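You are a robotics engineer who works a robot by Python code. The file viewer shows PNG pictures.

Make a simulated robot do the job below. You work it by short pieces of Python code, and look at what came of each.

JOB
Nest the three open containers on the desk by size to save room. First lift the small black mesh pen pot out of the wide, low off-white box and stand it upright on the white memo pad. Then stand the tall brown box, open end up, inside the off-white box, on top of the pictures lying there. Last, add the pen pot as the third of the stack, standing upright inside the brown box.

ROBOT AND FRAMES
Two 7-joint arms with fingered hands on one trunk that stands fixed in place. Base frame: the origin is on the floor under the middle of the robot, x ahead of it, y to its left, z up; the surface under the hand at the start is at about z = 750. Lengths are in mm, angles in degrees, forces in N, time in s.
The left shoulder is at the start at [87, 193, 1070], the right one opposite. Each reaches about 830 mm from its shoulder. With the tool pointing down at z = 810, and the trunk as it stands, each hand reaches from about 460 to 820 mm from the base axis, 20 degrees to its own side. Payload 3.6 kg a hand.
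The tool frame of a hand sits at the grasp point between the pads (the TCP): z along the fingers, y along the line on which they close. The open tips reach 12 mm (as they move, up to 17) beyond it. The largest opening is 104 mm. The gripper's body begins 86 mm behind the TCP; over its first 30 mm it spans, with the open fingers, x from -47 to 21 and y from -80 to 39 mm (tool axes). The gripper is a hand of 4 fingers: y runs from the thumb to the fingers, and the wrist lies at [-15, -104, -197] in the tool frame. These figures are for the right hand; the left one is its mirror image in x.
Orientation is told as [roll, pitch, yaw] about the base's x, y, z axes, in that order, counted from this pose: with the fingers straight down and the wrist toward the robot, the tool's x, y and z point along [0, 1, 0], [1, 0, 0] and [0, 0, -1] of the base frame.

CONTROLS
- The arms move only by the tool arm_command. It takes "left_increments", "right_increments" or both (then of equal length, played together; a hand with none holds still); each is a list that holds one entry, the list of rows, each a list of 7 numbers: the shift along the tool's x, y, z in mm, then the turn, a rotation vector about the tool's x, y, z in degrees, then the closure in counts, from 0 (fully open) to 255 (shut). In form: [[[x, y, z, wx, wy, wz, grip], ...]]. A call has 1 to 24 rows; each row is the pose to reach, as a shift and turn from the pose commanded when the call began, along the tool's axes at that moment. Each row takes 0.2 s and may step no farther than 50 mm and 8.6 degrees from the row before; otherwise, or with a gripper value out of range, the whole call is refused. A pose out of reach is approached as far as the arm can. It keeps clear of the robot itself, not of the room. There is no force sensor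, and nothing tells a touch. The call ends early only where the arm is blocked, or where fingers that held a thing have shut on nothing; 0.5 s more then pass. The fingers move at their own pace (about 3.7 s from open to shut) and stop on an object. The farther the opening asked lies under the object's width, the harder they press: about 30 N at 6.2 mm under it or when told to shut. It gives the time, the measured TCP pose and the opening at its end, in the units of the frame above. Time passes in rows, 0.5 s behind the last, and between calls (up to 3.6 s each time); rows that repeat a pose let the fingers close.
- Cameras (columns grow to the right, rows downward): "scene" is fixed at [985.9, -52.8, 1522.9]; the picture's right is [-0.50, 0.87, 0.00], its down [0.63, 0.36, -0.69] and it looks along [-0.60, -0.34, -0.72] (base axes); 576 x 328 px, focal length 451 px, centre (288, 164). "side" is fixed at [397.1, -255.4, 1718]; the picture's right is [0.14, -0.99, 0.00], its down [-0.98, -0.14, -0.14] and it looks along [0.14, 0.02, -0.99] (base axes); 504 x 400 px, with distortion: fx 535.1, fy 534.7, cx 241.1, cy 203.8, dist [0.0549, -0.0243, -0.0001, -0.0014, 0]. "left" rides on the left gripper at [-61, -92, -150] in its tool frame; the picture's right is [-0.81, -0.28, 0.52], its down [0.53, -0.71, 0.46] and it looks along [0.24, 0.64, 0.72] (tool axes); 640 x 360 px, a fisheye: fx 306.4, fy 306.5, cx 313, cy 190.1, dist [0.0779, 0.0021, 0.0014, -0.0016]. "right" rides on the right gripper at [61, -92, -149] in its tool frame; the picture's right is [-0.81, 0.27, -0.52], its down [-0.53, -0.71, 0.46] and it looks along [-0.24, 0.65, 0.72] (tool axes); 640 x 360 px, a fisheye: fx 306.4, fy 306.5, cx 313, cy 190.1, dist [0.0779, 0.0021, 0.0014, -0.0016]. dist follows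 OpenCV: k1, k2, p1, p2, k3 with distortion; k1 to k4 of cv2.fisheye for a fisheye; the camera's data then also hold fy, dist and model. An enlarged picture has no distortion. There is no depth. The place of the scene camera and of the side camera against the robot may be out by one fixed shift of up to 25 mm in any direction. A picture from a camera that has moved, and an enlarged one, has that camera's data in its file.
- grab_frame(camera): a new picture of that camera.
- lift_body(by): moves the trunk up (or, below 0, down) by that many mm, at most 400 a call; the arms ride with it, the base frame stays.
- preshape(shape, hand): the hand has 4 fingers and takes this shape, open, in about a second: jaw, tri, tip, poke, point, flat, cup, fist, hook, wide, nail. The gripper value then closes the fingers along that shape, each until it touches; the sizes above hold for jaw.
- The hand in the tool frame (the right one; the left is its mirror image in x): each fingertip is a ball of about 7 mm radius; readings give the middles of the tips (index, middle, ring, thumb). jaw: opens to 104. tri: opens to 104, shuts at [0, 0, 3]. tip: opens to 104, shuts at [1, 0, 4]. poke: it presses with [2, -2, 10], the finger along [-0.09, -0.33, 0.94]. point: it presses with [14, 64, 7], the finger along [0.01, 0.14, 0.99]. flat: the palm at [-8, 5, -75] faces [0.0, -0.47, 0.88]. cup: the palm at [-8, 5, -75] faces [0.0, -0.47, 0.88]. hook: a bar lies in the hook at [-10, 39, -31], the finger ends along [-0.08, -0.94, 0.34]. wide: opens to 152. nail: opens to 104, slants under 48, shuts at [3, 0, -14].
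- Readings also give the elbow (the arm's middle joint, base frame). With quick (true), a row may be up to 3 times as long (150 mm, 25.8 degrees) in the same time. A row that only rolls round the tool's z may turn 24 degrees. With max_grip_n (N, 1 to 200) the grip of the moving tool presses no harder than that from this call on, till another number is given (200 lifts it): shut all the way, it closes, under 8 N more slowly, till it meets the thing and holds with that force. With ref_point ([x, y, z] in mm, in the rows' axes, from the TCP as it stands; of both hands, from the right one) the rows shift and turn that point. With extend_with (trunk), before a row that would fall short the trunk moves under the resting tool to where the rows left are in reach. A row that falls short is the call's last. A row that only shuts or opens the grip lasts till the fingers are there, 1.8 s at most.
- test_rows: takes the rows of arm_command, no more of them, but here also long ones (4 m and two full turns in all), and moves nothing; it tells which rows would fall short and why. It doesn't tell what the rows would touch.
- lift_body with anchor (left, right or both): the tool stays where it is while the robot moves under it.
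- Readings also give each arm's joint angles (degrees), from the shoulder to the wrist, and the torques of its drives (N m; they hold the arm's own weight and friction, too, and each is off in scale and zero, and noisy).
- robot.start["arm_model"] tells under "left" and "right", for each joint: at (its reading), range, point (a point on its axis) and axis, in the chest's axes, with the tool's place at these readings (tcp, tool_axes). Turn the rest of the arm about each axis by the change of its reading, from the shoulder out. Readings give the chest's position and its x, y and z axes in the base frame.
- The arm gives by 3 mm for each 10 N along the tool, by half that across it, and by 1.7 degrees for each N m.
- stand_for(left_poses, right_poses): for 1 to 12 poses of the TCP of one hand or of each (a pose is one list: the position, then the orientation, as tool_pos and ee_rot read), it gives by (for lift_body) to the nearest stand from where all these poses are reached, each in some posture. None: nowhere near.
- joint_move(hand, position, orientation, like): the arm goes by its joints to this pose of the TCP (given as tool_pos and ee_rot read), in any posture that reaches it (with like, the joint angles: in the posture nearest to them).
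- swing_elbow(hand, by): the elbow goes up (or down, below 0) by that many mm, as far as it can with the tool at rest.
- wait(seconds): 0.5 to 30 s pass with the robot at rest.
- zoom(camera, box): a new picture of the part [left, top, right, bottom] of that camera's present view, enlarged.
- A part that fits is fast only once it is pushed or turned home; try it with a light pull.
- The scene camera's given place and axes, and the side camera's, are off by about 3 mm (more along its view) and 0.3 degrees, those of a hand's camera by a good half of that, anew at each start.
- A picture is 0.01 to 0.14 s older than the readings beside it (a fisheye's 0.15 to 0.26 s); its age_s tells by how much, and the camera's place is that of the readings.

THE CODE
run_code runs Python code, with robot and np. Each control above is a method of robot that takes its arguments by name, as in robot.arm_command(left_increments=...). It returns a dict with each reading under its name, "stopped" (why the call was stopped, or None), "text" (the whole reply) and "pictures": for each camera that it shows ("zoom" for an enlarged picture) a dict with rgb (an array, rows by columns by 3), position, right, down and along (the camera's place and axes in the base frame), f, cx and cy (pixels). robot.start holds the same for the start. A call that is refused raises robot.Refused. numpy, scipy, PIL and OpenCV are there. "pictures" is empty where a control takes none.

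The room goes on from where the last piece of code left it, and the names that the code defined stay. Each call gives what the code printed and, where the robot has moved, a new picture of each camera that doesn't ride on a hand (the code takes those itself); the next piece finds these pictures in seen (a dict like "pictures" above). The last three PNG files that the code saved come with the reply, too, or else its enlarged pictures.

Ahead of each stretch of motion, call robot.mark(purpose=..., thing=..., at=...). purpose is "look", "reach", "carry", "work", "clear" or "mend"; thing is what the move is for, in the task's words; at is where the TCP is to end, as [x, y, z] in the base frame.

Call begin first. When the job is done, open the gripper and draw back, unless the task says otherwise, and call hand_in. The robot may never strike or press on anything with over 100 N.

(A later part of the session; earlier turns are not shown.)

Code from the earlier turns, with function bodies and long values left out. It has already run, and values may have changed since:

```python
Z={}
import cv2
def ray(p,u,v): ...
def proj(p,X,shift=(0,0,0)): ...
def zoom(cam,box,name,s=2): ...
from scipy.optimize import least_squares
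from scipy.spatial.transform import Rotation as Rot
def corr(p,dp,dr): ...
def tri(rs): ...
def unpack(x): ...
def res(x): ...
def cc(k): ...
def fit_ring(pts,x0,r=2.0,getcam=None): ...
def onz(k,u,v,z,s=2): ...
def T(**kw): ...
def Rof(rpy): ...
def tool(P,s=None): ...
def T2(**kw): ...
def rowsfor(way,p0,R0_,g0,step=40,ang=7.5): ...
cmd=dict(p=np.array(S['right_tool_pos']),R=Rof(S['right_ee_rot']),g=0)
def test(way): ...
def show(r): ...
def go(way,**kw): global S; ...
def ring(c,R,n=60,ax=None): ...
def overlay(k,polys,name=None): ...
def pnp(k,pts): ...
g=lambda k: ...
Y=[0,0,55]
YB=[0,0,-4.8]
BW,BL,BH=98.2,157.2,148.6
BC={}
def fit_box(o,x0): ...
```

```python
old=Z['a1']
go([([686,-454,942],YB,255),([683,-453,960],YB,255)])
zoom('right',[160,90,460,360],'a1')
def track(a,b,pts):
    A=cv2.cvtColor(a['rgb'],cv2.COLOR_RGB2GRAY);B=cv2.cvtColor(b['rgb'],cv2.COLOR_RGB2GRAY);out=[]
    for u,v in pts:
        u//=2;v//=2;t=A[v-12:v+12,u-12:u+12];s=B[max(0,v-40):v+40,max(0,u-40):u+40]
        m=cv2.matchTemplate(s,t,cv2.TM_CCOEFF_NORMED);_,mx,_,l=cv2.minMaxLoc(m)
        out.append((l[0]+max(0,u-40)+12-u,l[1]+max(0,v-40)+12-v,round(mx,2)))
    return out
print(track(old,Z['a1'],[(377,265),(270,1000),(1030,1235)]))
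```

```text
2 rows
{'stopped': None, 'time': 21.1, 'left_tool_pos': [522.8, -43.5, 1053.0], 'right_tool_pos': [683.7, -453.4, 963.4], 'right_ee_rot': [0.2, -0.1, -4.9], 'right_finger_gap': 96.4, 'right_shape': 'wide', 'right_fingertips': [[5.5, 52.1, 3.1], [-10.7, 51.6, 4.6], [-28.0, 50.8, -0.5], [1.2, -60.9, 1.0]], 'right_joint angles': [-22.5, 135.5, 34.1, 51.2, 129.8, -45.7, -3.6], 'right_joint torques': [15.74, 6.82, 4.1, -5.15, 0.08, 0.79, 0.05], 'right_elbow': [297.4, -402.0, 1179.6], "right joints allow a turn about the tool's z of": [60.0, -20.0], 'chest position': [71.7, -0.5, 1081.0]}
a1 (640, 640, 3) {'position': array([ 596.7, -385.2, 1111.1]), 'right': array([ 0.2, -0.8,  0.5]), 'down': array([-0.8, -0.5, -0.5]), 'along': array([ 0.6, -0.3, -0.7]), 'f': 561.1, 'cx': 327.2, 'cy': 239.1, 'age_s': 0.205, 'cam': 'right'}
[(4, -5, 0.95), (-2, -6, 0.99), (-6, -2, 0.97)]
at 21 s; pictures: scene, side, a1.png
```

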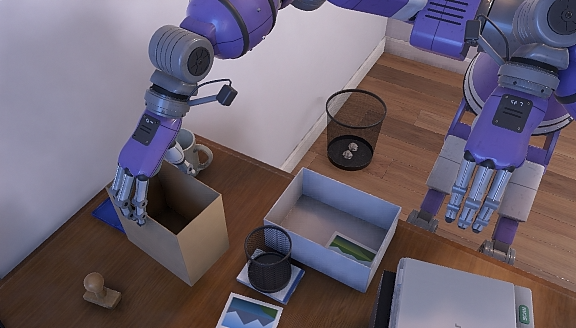

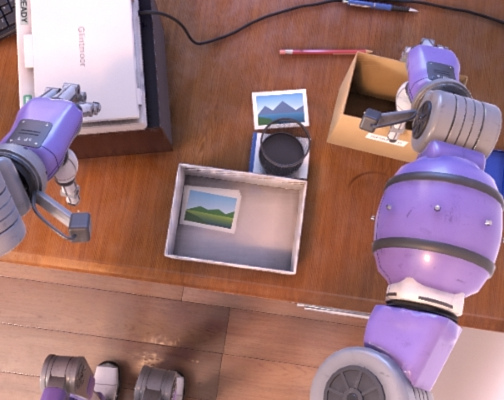

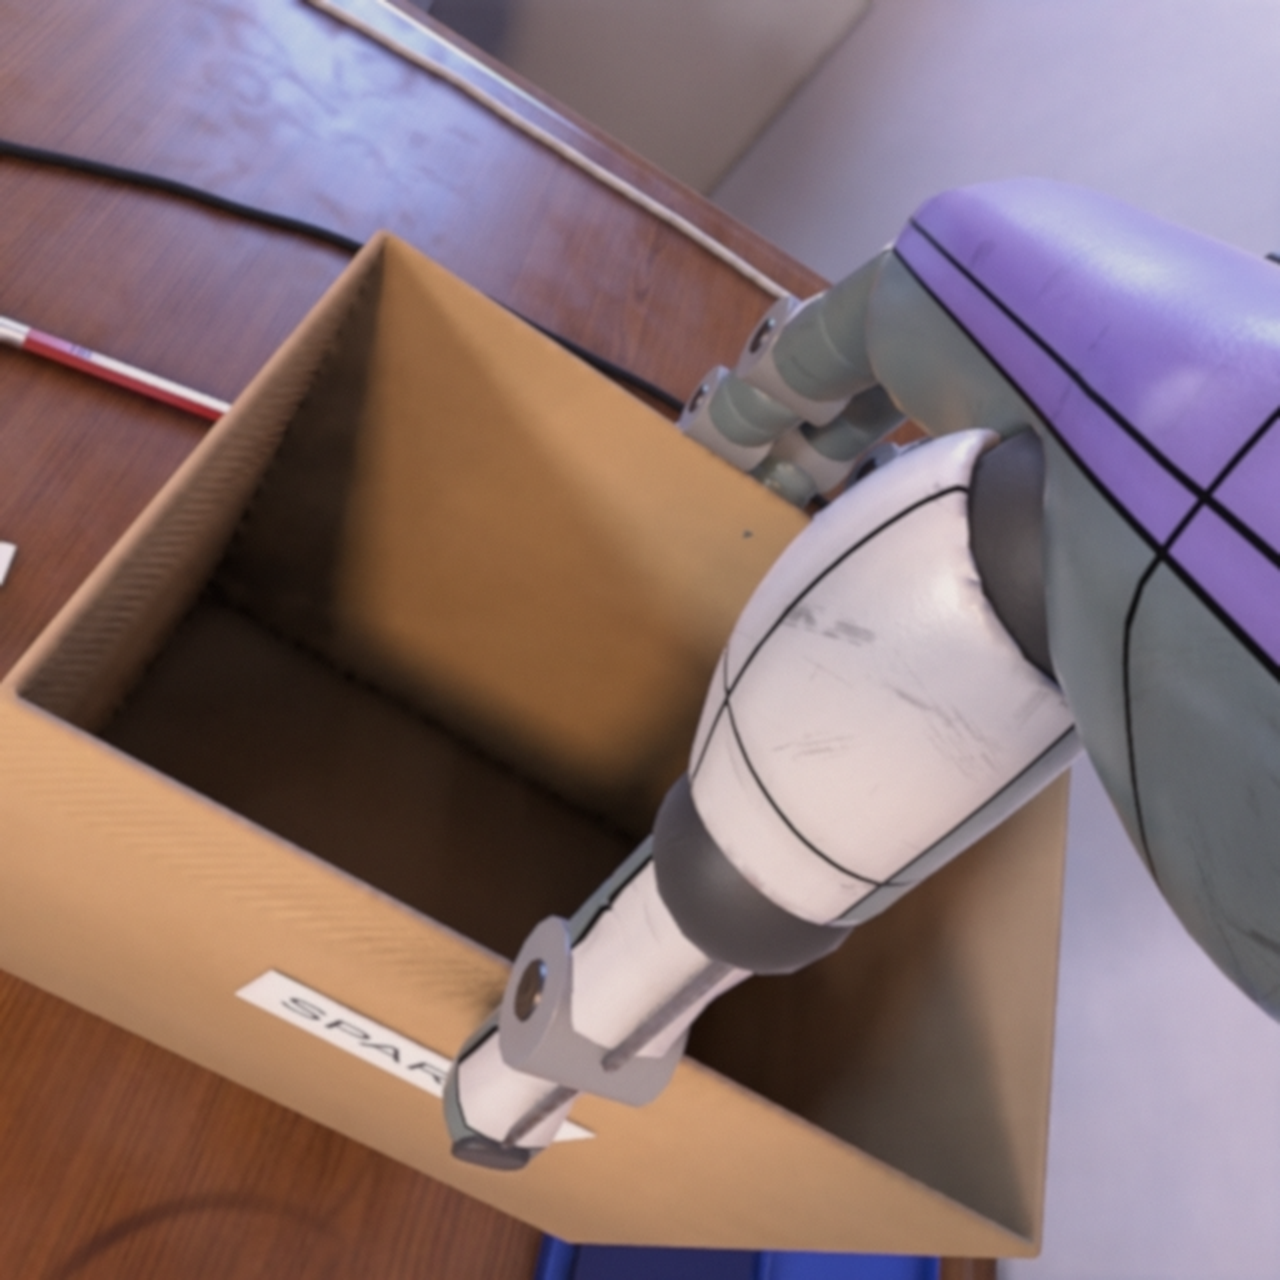

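```python
Y1=[0,0,1]
way=[([680,-452,980],YB,255),([670,-447,1003],YB,255),([650,-430,1018],[0,0,-4],255),([600,-362,1023],[0,0,-2],255,30),([535,-270,1020],[0,0,0.5],255,30),([511,-240,1014],Y1,255,22),([502,-229,1003],Y1,255),([499.5,-226,988],Y1,255)]
t=robot.test_rows(right_increments=[rowsfor(way,cmd['p'],cmd['R'],cmd['g'])]);print(t['text'])
if t['text'].startswith('every row'):
    go(way)
    zoom('right',[160,90,460,360],'a1');zoom('scene',[245,120,415,300],'a2');zoom('left',[445,140,640,360],'a3')
```

```text
every row is in reach
right fingertips at the last pose, as now bent (base frame): [[552.0, -219.0, 985.0], [551.0, -236.0, 985.0], [551.0, -253.0, 989.0], [439.0, -226.0, 988.0]]
14 rows
{'stopped': None, 'time': 24.2, 'left_tool_pos': [522.9, -43.5, 1053.0], 'right_tool_pos': [500.9, -223.9, 989.0], 'right_ee_rot': [0.2, -0.1, 1.1], 'right_finger_gap': 94.6, 'right_shape': 'wide', 'right_fingertips': [[5.0, 53.5, 4.3], [-10.7, 51.6, 4.6], [-26.4, 51.2, 1.5], [1.2, -60.9, 1.0]], 'right_joint angles': [17.2, 133.9, 23.2, 123.9, 91.6, -44.2, 61.6], 'right_joint torques': [9.9, 6.46, 4.52, -4.76, -0.35, 0.47, 0.0], 'right_elbow': [176.4, -410.4, 1279.5], "right joints allow a turn about the tool's z of": [50.0, -160.0], 'chest position': [71.7, -0.5, 1081.2]}
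a1 (640, 640, 3) {'position': array([ 406.8, -163.5, 1139.2]), 'right': array([ 0.3, -0.8,  0.5]), 'down': array([-0.7, -0.5, -0.5]), 'along': array([ 0.7, -0.2, -0.7]), 'f': 561.1, 'cx': 327.2, 'cy': 239.1, 'age_s': 0.202, 'cam': 'right'}
a2 (328, 576, 3) {'position': array([ 985.9,  -52.8, 1522.9]), 'right': array([-0.5,  0.9,  0. ]), 'down': array([ 0.6,  0.4, -0.7]), 'along': array([-0.6, -0.3, -0.7]), 'f': 821.1, 'cx': 211.5, 'cy': 80.2, 'age_s': 0.04, 'cam': 'scene'}
a3 (640, 640, 3) {'position': array([ 428.9, -106.2, 1201.9]), 'right': array([-0.3, -0.8, -0.5]), 'down': array([-0.7,  0.5, -0.5]), 'along': array([ 0.6,  0.2, -0.7]), 'f': 501.4, 'cx': -228.6, 'cy': 153.4, 'age_s': 0.195, 'cam': 'left'}
at 24 s; pictures: scene, side, a1.png, a2.png, a3.png
```

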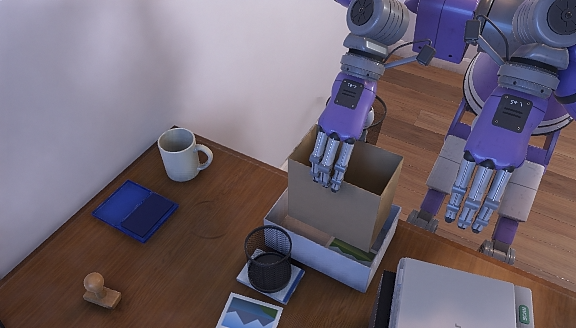

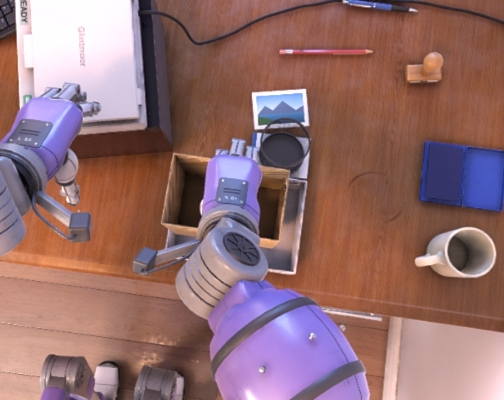

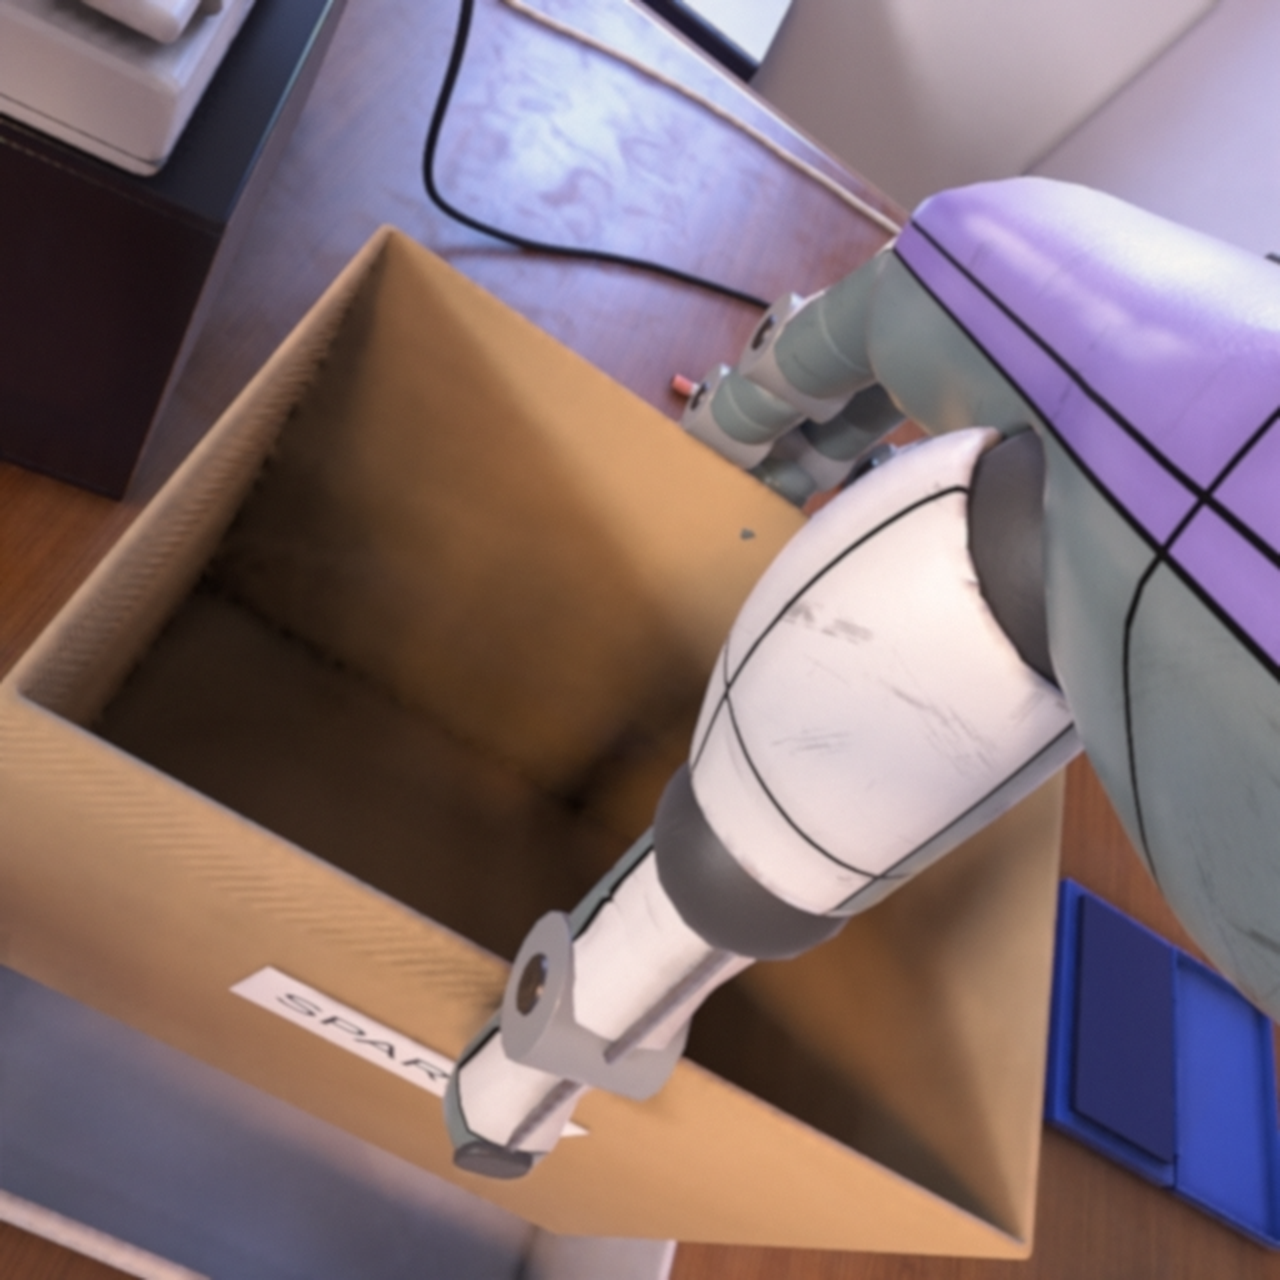

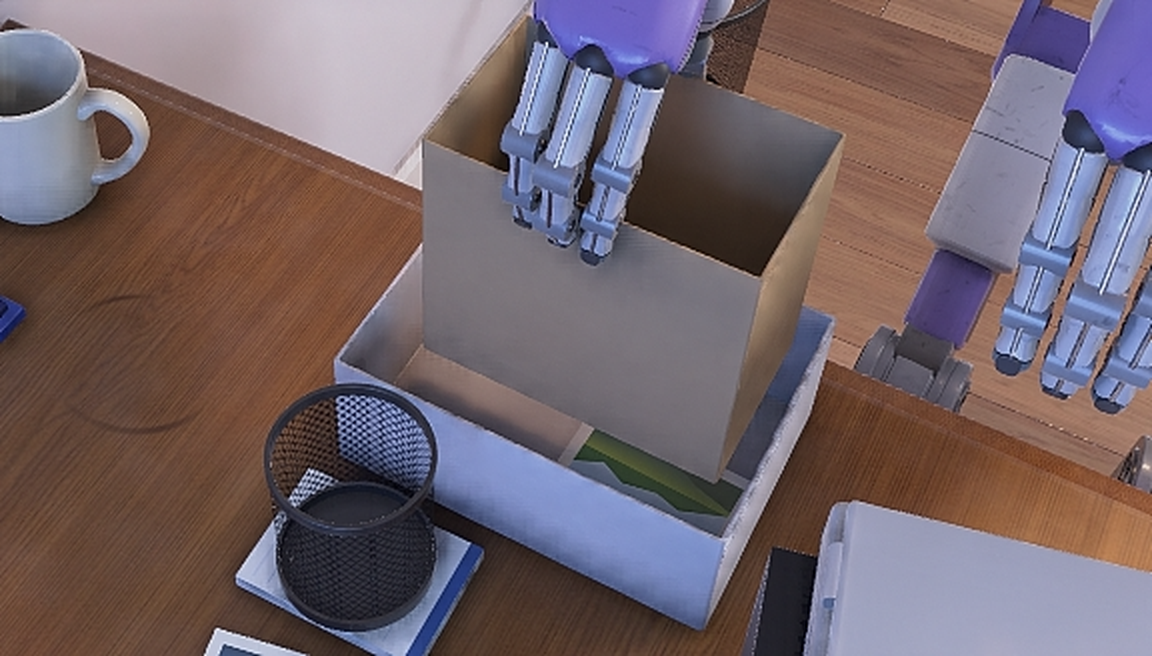

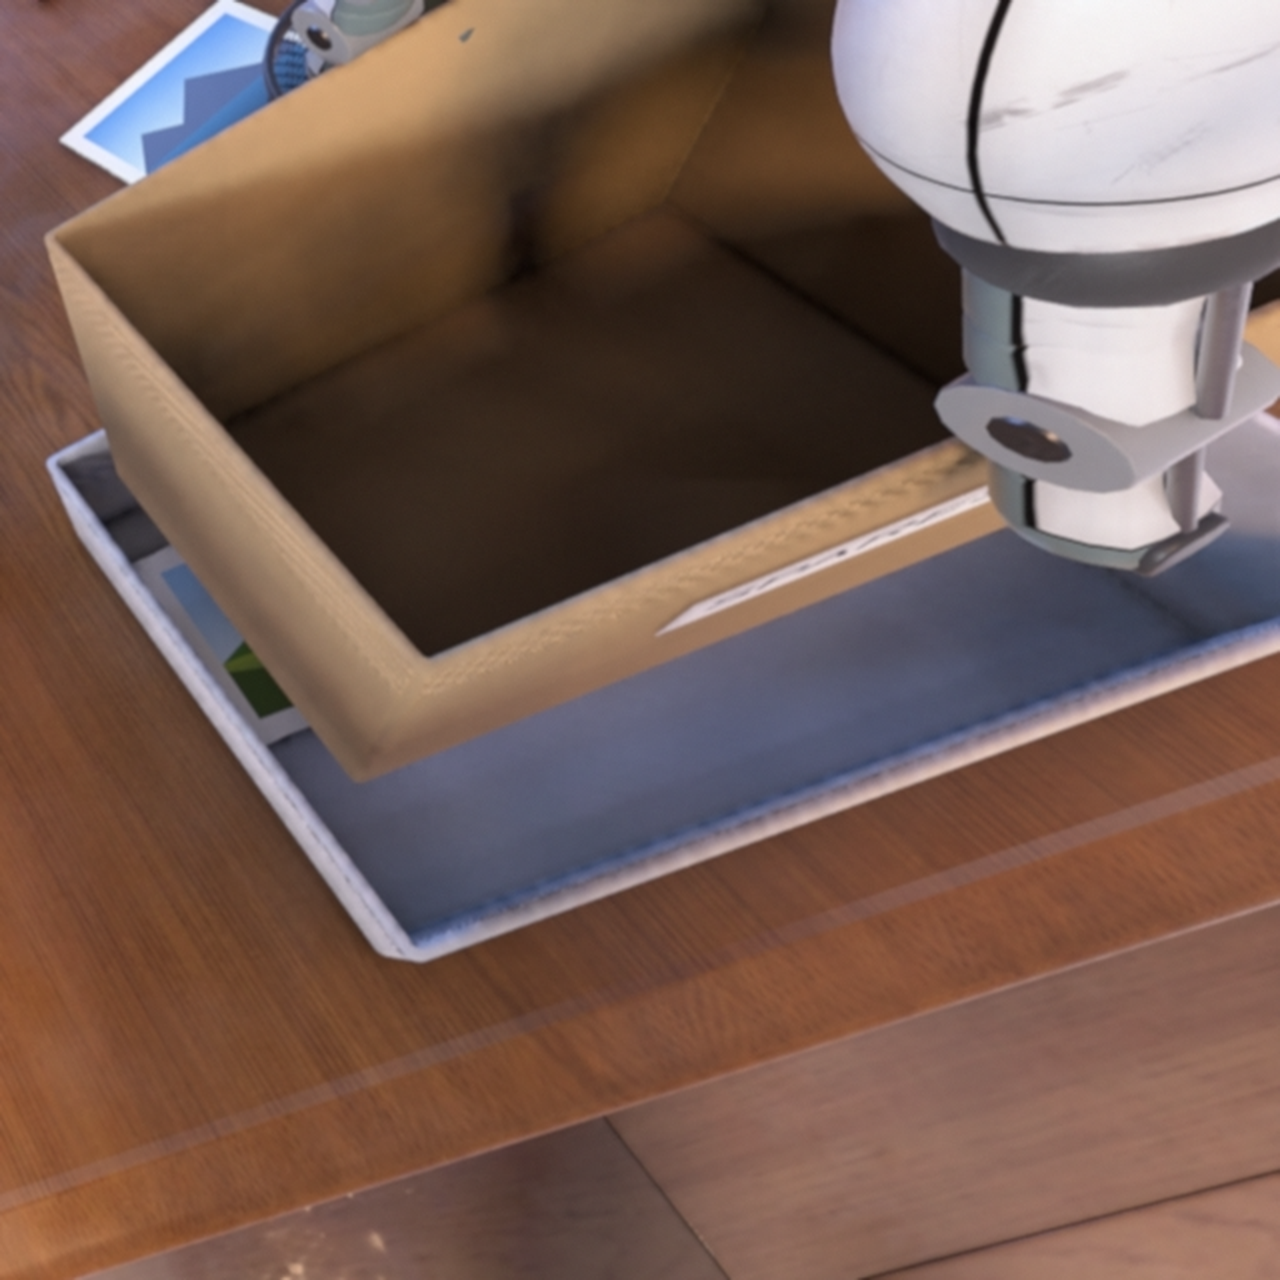

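```python
bx,BP=fit_box(dict(a1=dict(B_FL=(388,227),B_NL=(10,685),B_NR=(1027,1253)),a2=dict(B_FL=(760,277),B_NL=(843,134),B_FR=(425,138),b_FL=(715,484),b_FR=(424,346)),a3=dict(B_FL=(50,238),B_NL=(428,665),b_FL=(116,470),b_NL=(360,783))),[495,-230,998])
```

```text
box [ 498.2 -227.7  998.7   -0.    -0.1   -0.7] maxres 1.3340923743707425
{'B_FL': array([ 548.2, -149.6,  998.7]), 'b_FL': array([ 548.3, -149.7,  850.1]), 'B_FR': array([ 546.3, -306.8,  998.8]), 'b_FR': array([ 546.5, -306.9,  850.2]), 'B_NL': array([ 450. , -148.5,  998.6]), 'b_NL': array([ 450.1, -148.6,  850. ]), 'B_NR': array([ 448.2, -305.7,  998.7]), 'b_NR': array([ 448.3, -305.8,  850.1])}
at 24 s; pictures: none, as the robot has not moved
```

```python
Y1=[0,0,1.5]
go([([497,-228,972],Y1,255),([496.5,-228.5,916],Y1,255,28),([496.5,-228.5,902],Y1,255),([496.5,-228.5,896],Y1,255),([496.5,-228.5,892.5],Y1,255)])
zoom('right',[160,90,460,360],'a1');zoom('scene',[255,140,410,300],'a2');zoom('left',[445,140,640,360],'a3')
```

```text
7 rows
{'stopped': None, 'time': 25.8, 'left_tool_pos': [522.7, -43.5, 1053.1], 'right_tool_pos': [496.2, -227.8, 896.8], 'right_ee_rot': [0.2, -0.1, 1.7], 'right_finger_gap': 97.0, 'right_shape': 'wide', 'right_fingertips': [[5.0, 53.5, 4.3], [-10.7, 51.6, 4.6], [-26.4, 51.2, 1.5], [0.3, -61.2, 0.5]], 'right_joint angles': [4.8, 131.2, 20.0, 129.2, 65.2, -39.9, 80.7], 'right_joint torques': [8.65, 5.6, 4.06, -2.94, -0.29, 0.34, 0.14], 'right_elbow': [216.0, -422.6, 1243.3], "right joints allow a turn about the tool's z of": [120.0, -20.0], 'chest position': [71.4, -0.4, 1081.3]}
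a1 (640, 640, 3) {'position': array([ 403.3, -170.4, 1044.5]), 'right': array([ 0.3, -0.8,  0.5]), 'down': array([-0.7, -0.6, -0.5]), 'along': array([ 0.7, -0.2, -0.7]), 'f': 561.1, 'cx': 327.2, 'cy': 239.1, 'age_s': 0.209, 'cam': 'right'}
a2 (328, 576, 3) {'position': array([ 985.9,  -52.8, 1522.9]), 'right': array([-0.5,  0.9,  0. ]), 'down': array([ 0.6,  0.4, -0.7]), 'along': array([-0.6, -0.3, -0.7]), 'f': 923.7, 'cx': 196.8, 'cy': 49.2, 'age_s': 0.047, 'cam': 'scene'}
a3 (640, 640, 3) {'position': array([ 428.6, -106.2, 1202.1]), 'right': array([-0.3, -0.8, -0.5]), 'down': array([-0.7,  0.5, -0.5]), 'along': array([ 0.6,  0.2, -0.7]), 'f': 501.4, 'cx': -228.6, 'cy': 153.4, 'age_s': 0.202, 'cam': 'left'}
at 26 s; pictures: scene, side, a1.png, a2.png, a3.png
```

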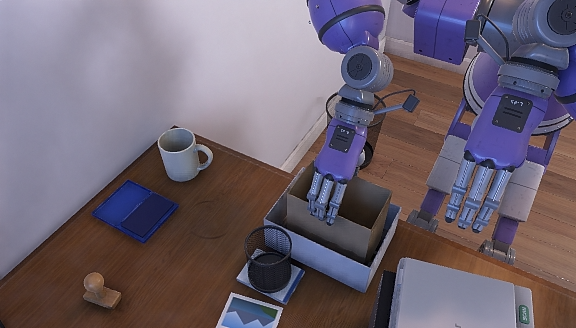

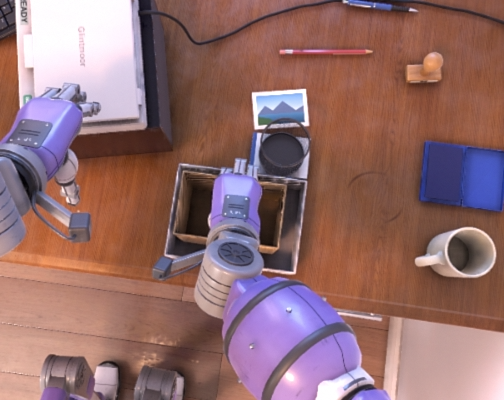

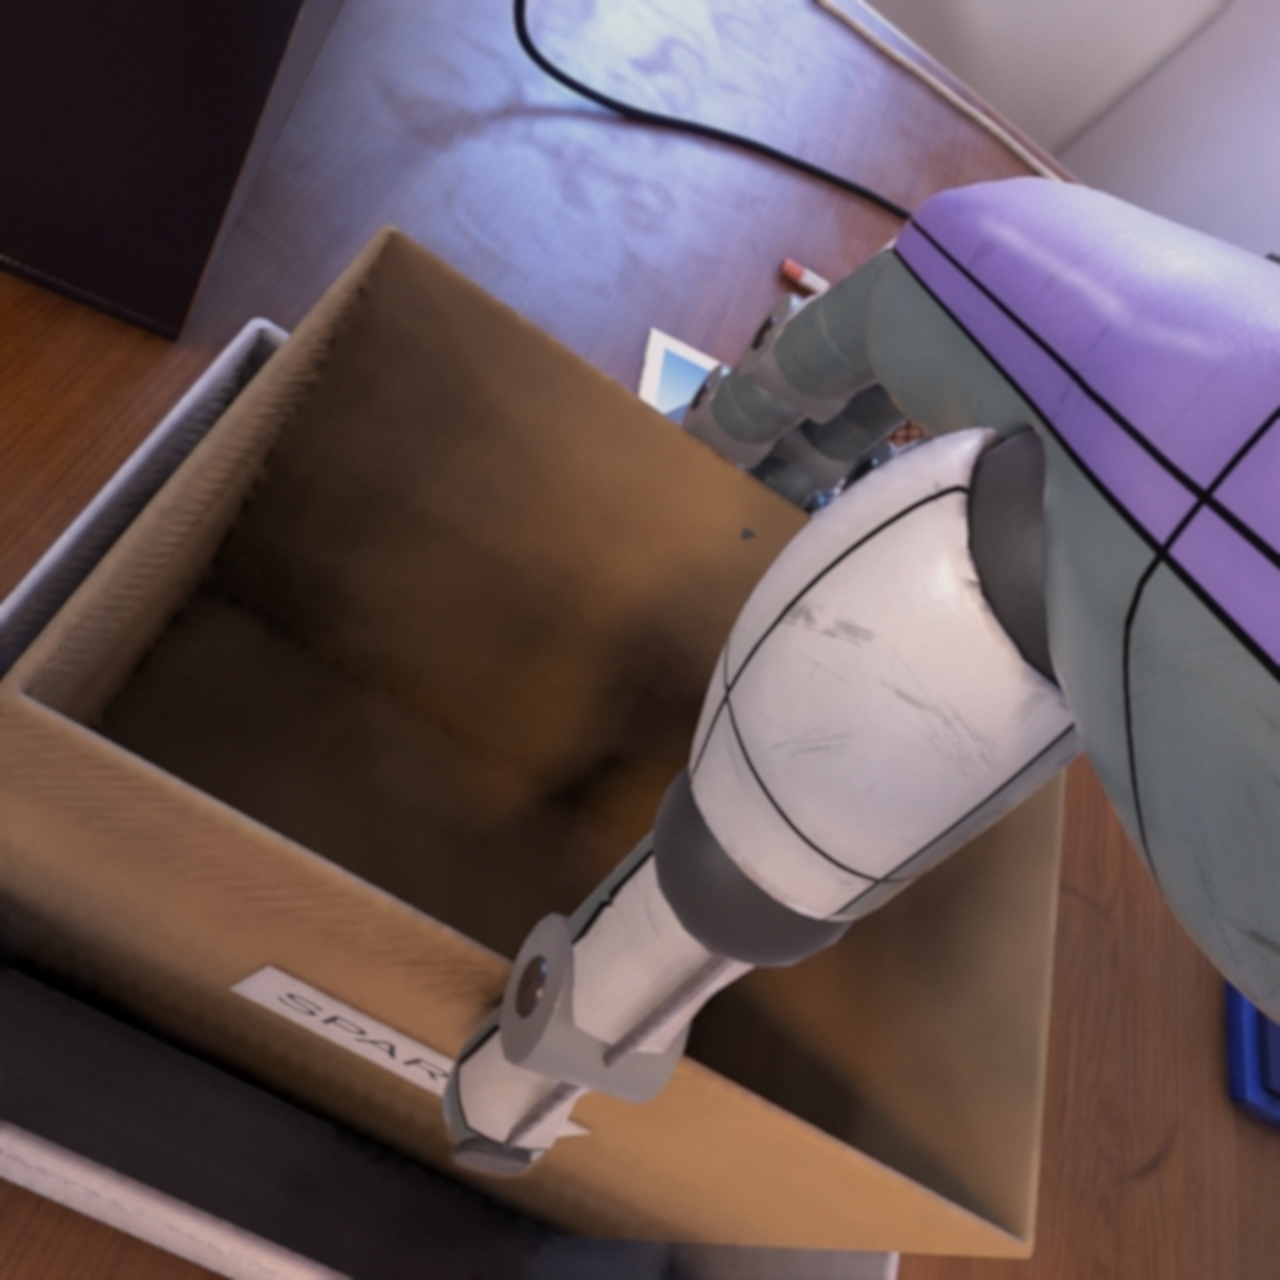

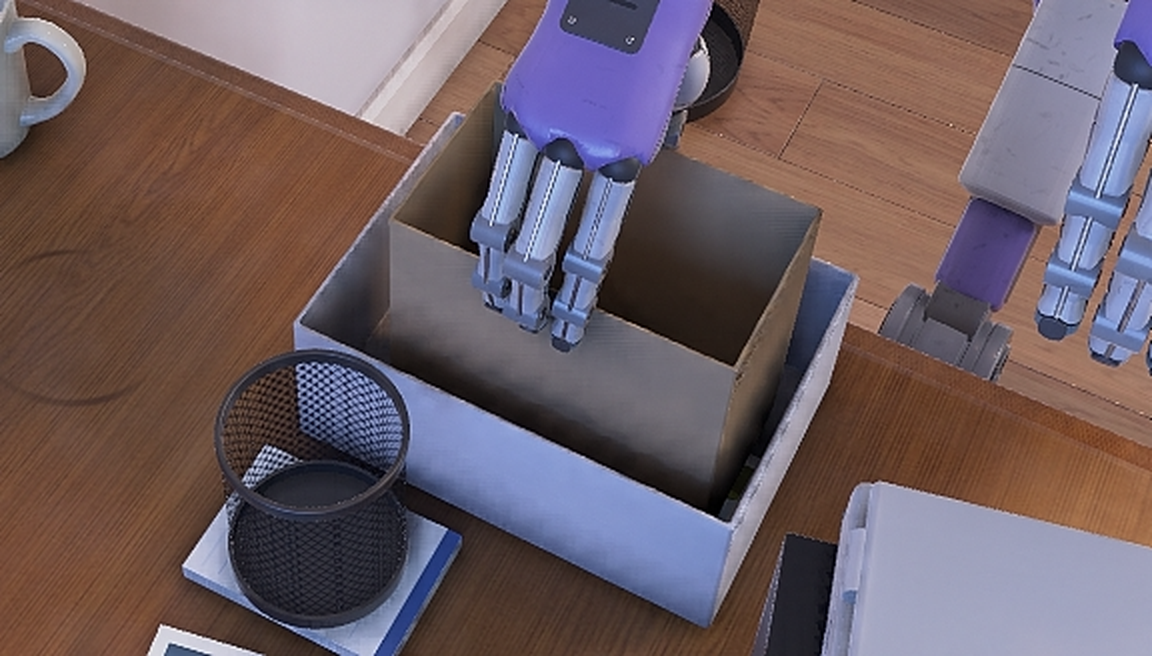

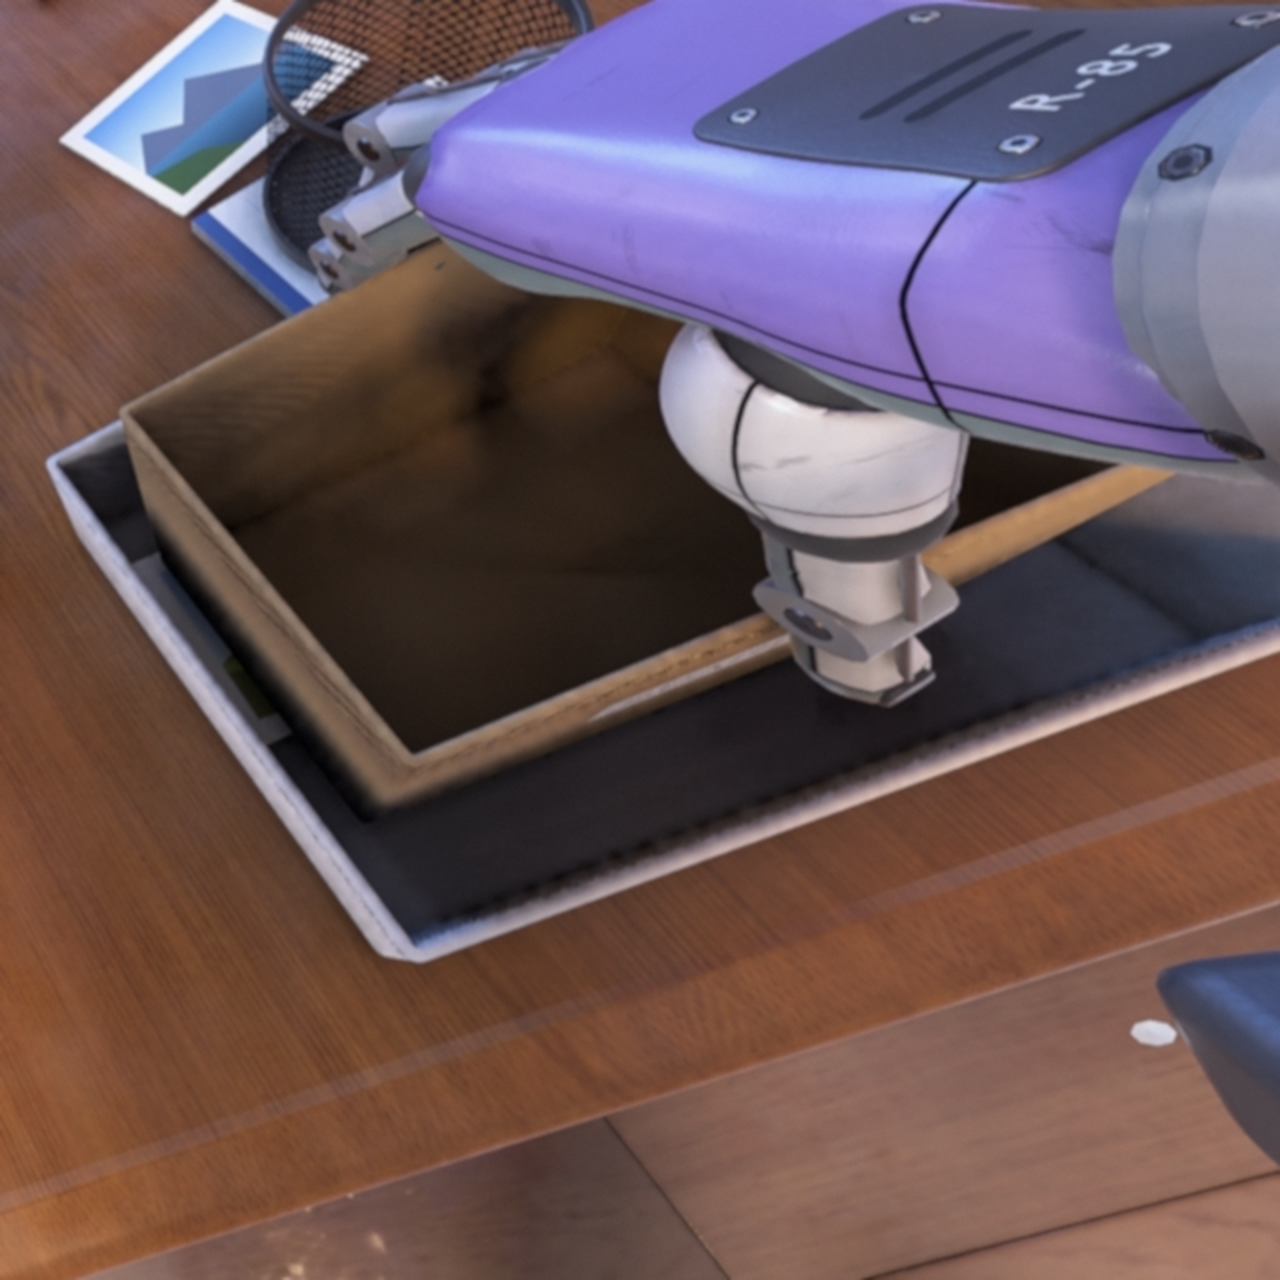

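```python
bx,BP=fit_box(dict(a1=dict(B_FL=(389,228),B_NL=(12,686),B_NR=(1029,1253)),a2=dict(B_FL=(736,370),B_NL=(821,209),B_FR=(391,218)),a3=dict(B_FL=(124,412),B_NL=(413,760))),[495,-230,904])
Y9=[0,0,90]
test([([496.5,-228.5,925],Y1,0),([545,-255,950],[0,0,35],0),([615,-299,935],[0,0,85],0),([622,-303,890],Y9,0),([622,-303,845],Y9,0),([622,-303,1010],Y9,0),([495,-230,1010],Y9,0),([495,-230,843],Y9,0),([495,-230,960],Y9,0)])
```

```text
box [ 494.6 -232.1  906.1   -0.6   -0.7    0.2] maxres 1.3927506840461774
{'B_FL': array([ 543.5, -153.3,  905.8]), 'b_FL': array([ 545.3, -154.8,  757.3]), 'B_FR': array([ 543.9, -310.5,  907.4]), 'b_FR': array([ 545.7, -312. ,  758.8]), 'B_NL': array([ 445.3, -153.6,  904.7]), 'b_NL': array([ 447.1, -155.1,  756.1]), 'B_NR': array([ 445.8, -310.8,  906.3]), 'b_NR': array([ 447.5, -312.3,  757.7])}
right hand would fall short: row 6 (row 6: joint 2 at its end (1 is at the shoulder); short by 41.0 mm and 0.0 degrees; another posture of the arm reaches the last pose; with extend_with the robot looks for a place from which the rows are in reach)
right fingertips at the last pose, as now bent (base frame): [[491.0, -177.0, 957.0], [507.0, -179.0, 957.0], [523.0, -179.0, 960.0], [496.0, -291.0, 960.0]]
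at 26 s; pictures: scene, side
```

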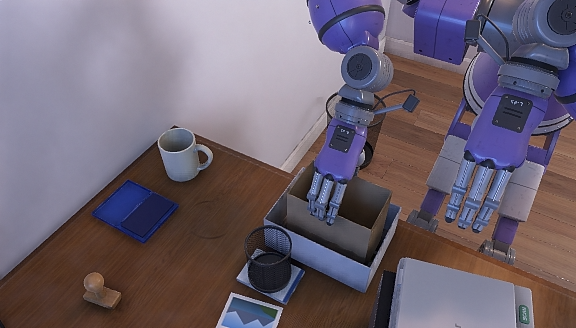

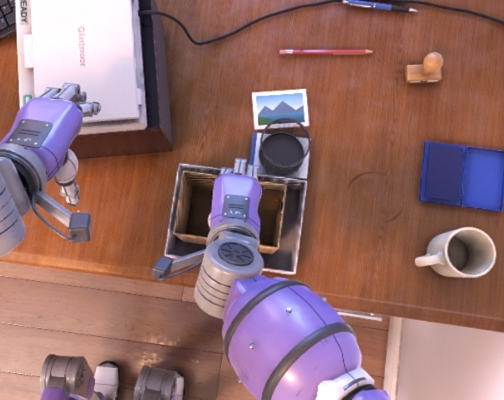

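```python
test([([496.5,-228.5,925],Y1,0),([545,-255,950],[0,0,22],0),([615,-299,935],[0,0,52],0),([622,-303,890],Y,0),([622,-303,845],Y,0),([622,-303,980],Y,0),([605,-294,1010],[0,0,60],0),([550,-262,1014],[0,0,75],0),([495,-232,1005],Y9,0),([495,-232,925],Y9,0),([495,-232,843],Y9,0),([495,-232,960],Y9,0)])
```

```text
every row is in reach
right fingertips at the last pose, as now bent (base frame): [[490.0, -179.0, 957.0], [506.0, -181.0, 957.0], [522.0, -181.0, 960.0], [495.0, -293.0, 960.0]]
at 26 s; pictures: scene, side
```

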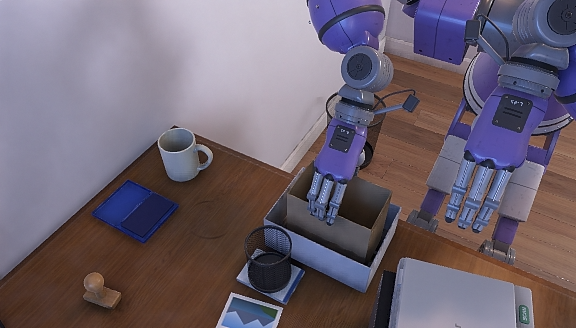

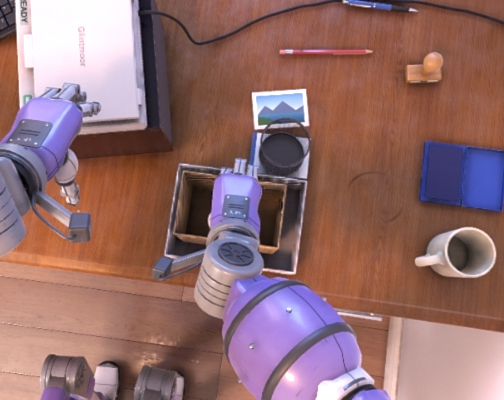

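```python
robot.mark(purpose='clear',thing='tall brown box',at=[499,-230,930])
go([([496.5,-228.5,892.5],Y1,48),([496.5,-228.5,908],Y1,48),([499,-230,930],[0,0,2],48)])
robot.mark(purpose='reach',thing='small black mesh pen pot',at=[621,-304,845])
r=robot.preshape(shape='tri',hand='right');show(r)
cmd['g']=0
go([([512,-237,940],[0,0,8],0),([550,-260,945],[0,0,23],0),([603,-293,940],[0,0,45],0),([618,-302,920],[0,0,52],0),([621,-304,897],Y,0),([621,-304,882],Y,0)])
zoom('side',[155,150,315,285],'a1');zoom('scene',[225,150,410,310],'a2');zoom('left',[445,100,640,360],'a3')
```

```text
3 rows
{'stopped': None, 'time': 27.7, 'left_tool_pos': [522.7, -43.4, 1053.0], 'right_tool_pos': [498.8, -229.7, 931.5], 'right_ee_rot': [0.3, -0.1, 2.1], 'right_finger_gap': 123.1, 'right_shape': 'wide', 'right_fingertips': [[6.0, 68.2, -3.4], [-10.9, 69.1, -1.9], [-26.9, 69.8, -5.4], [0.2, -68.6, -4.1]], 'right_joint angles': [11.2, 131.9, 19.2, 127.7, 76.1, -39.5, 71.7], 'right_joint torques': [10.33, 6.89, 4.62, -4.31, -0.33, 0.28, 0.01], 'right_elbow': [195.1, -416.3, 1257.1], "right joints allow a turn about the tool's z of": [120.0, -190.0], 'chest position': [71.5, -0.4, 1081.3]}
{'stopped': None, 'time': 28.6, 'left_tool_pos': [522.8, -43.4, 1053.0], 'right_tool_pos': [498.9, -229.7, 931.2], 'right_ee_rot': [0.3, 0.0, 2.1], 'right_finger_gap': 97.4, 'right_shape': 'tri', 'right_fingertips': [[7.6, 59.2, 3.3], [-8.7, 60.2, 4.4], [-25.8, -6.4, -50.9], [0.0, -58.7, 1.8]], 'right_joint angles': [11.1, 132.0, 19.2, 127.7, 76.0, -39.5, 71.8], 'right_joint torques': [9.76, 6.54, 4.52, -3.91, -0.39, 0.32, 0.06], 'right_elbow': [197.6, -416.6, 1260.0], 'chest position': [71.6, -0.4, 1081.3]}
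9 rows
{'stopped': None, 'time': 31.0, 'left_tool_pos': [522.8, -43.4, 1053.0], 'right_tool_pos': [621.7, -304.2, 880.2], 'right_ee_rot': [0.0, 0.2, 54.7], 'right_finger_gap': 97.0, 'right_shape': 'tri', 'right_fingertips': [[7.6, 57.5, 2.3], [-7.9, 58.4, 4.1], [-24.7, -7.4, -54.6], [0.0, -58.7, 1.8]], 'right_joint angles': [-34.9, 127.9, 54.8, 68.8, 140.0, -53.9, -57.4], 'right_joint torques': [16.24, 3.0, 5.37, -2.87, 0.34, 0.45, 0.12], 'right_elbow': [290.5, -423.8, 1131.5], "right joints allow a turn about the tool's z of": [50.0, -40.0], 'chest position': [71.6, -0.4, 1081.3]}
a1 (396, 504, 3) {'position': array([ 397.1, -255.4, 1718. ]), 'right': array([ 0.1, -1. ,  0. ]), 'down': array([-1. , -0.1, -0.1]), 'along': array([ 0.1,  0. , -1. ]), 'f': 1568.9, 'cx': 269.6, 'cy': 157.6, 'age_s': 0.025, 'cam': 'side'}
a2 (328, 576, 3) {'position': array([ 985.9,  -52.8, 1522.9]), 'right': array([-0.5,  0.9,  0. ]), 'down': array([ 0.6,  0.4, -0.7]), 'along': array([-0.6, -0.3, -0.7]), 'f': 923.7, 'cx': 227.5, 'cy': 28.7, 'age_s': 0.053, 'cam': 'scene'}
a3 (640, 640, 3) {'position': array([ 428.8, -106.1, 1201.9]), 'right': array([-0.3, -0.8, -0.5]), 'down': array([-0.7,  0.5, -0.5]), 'along': array([ 0.6,  0.2, -0.7]), 'f': 479.7, 'cx': -204.6, 'cy': 208.2, 'age_s': 0.203, 'cam': 'left'}
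at 33 s; pictures: scene, side, a1.png, a2.png, a3.png
```

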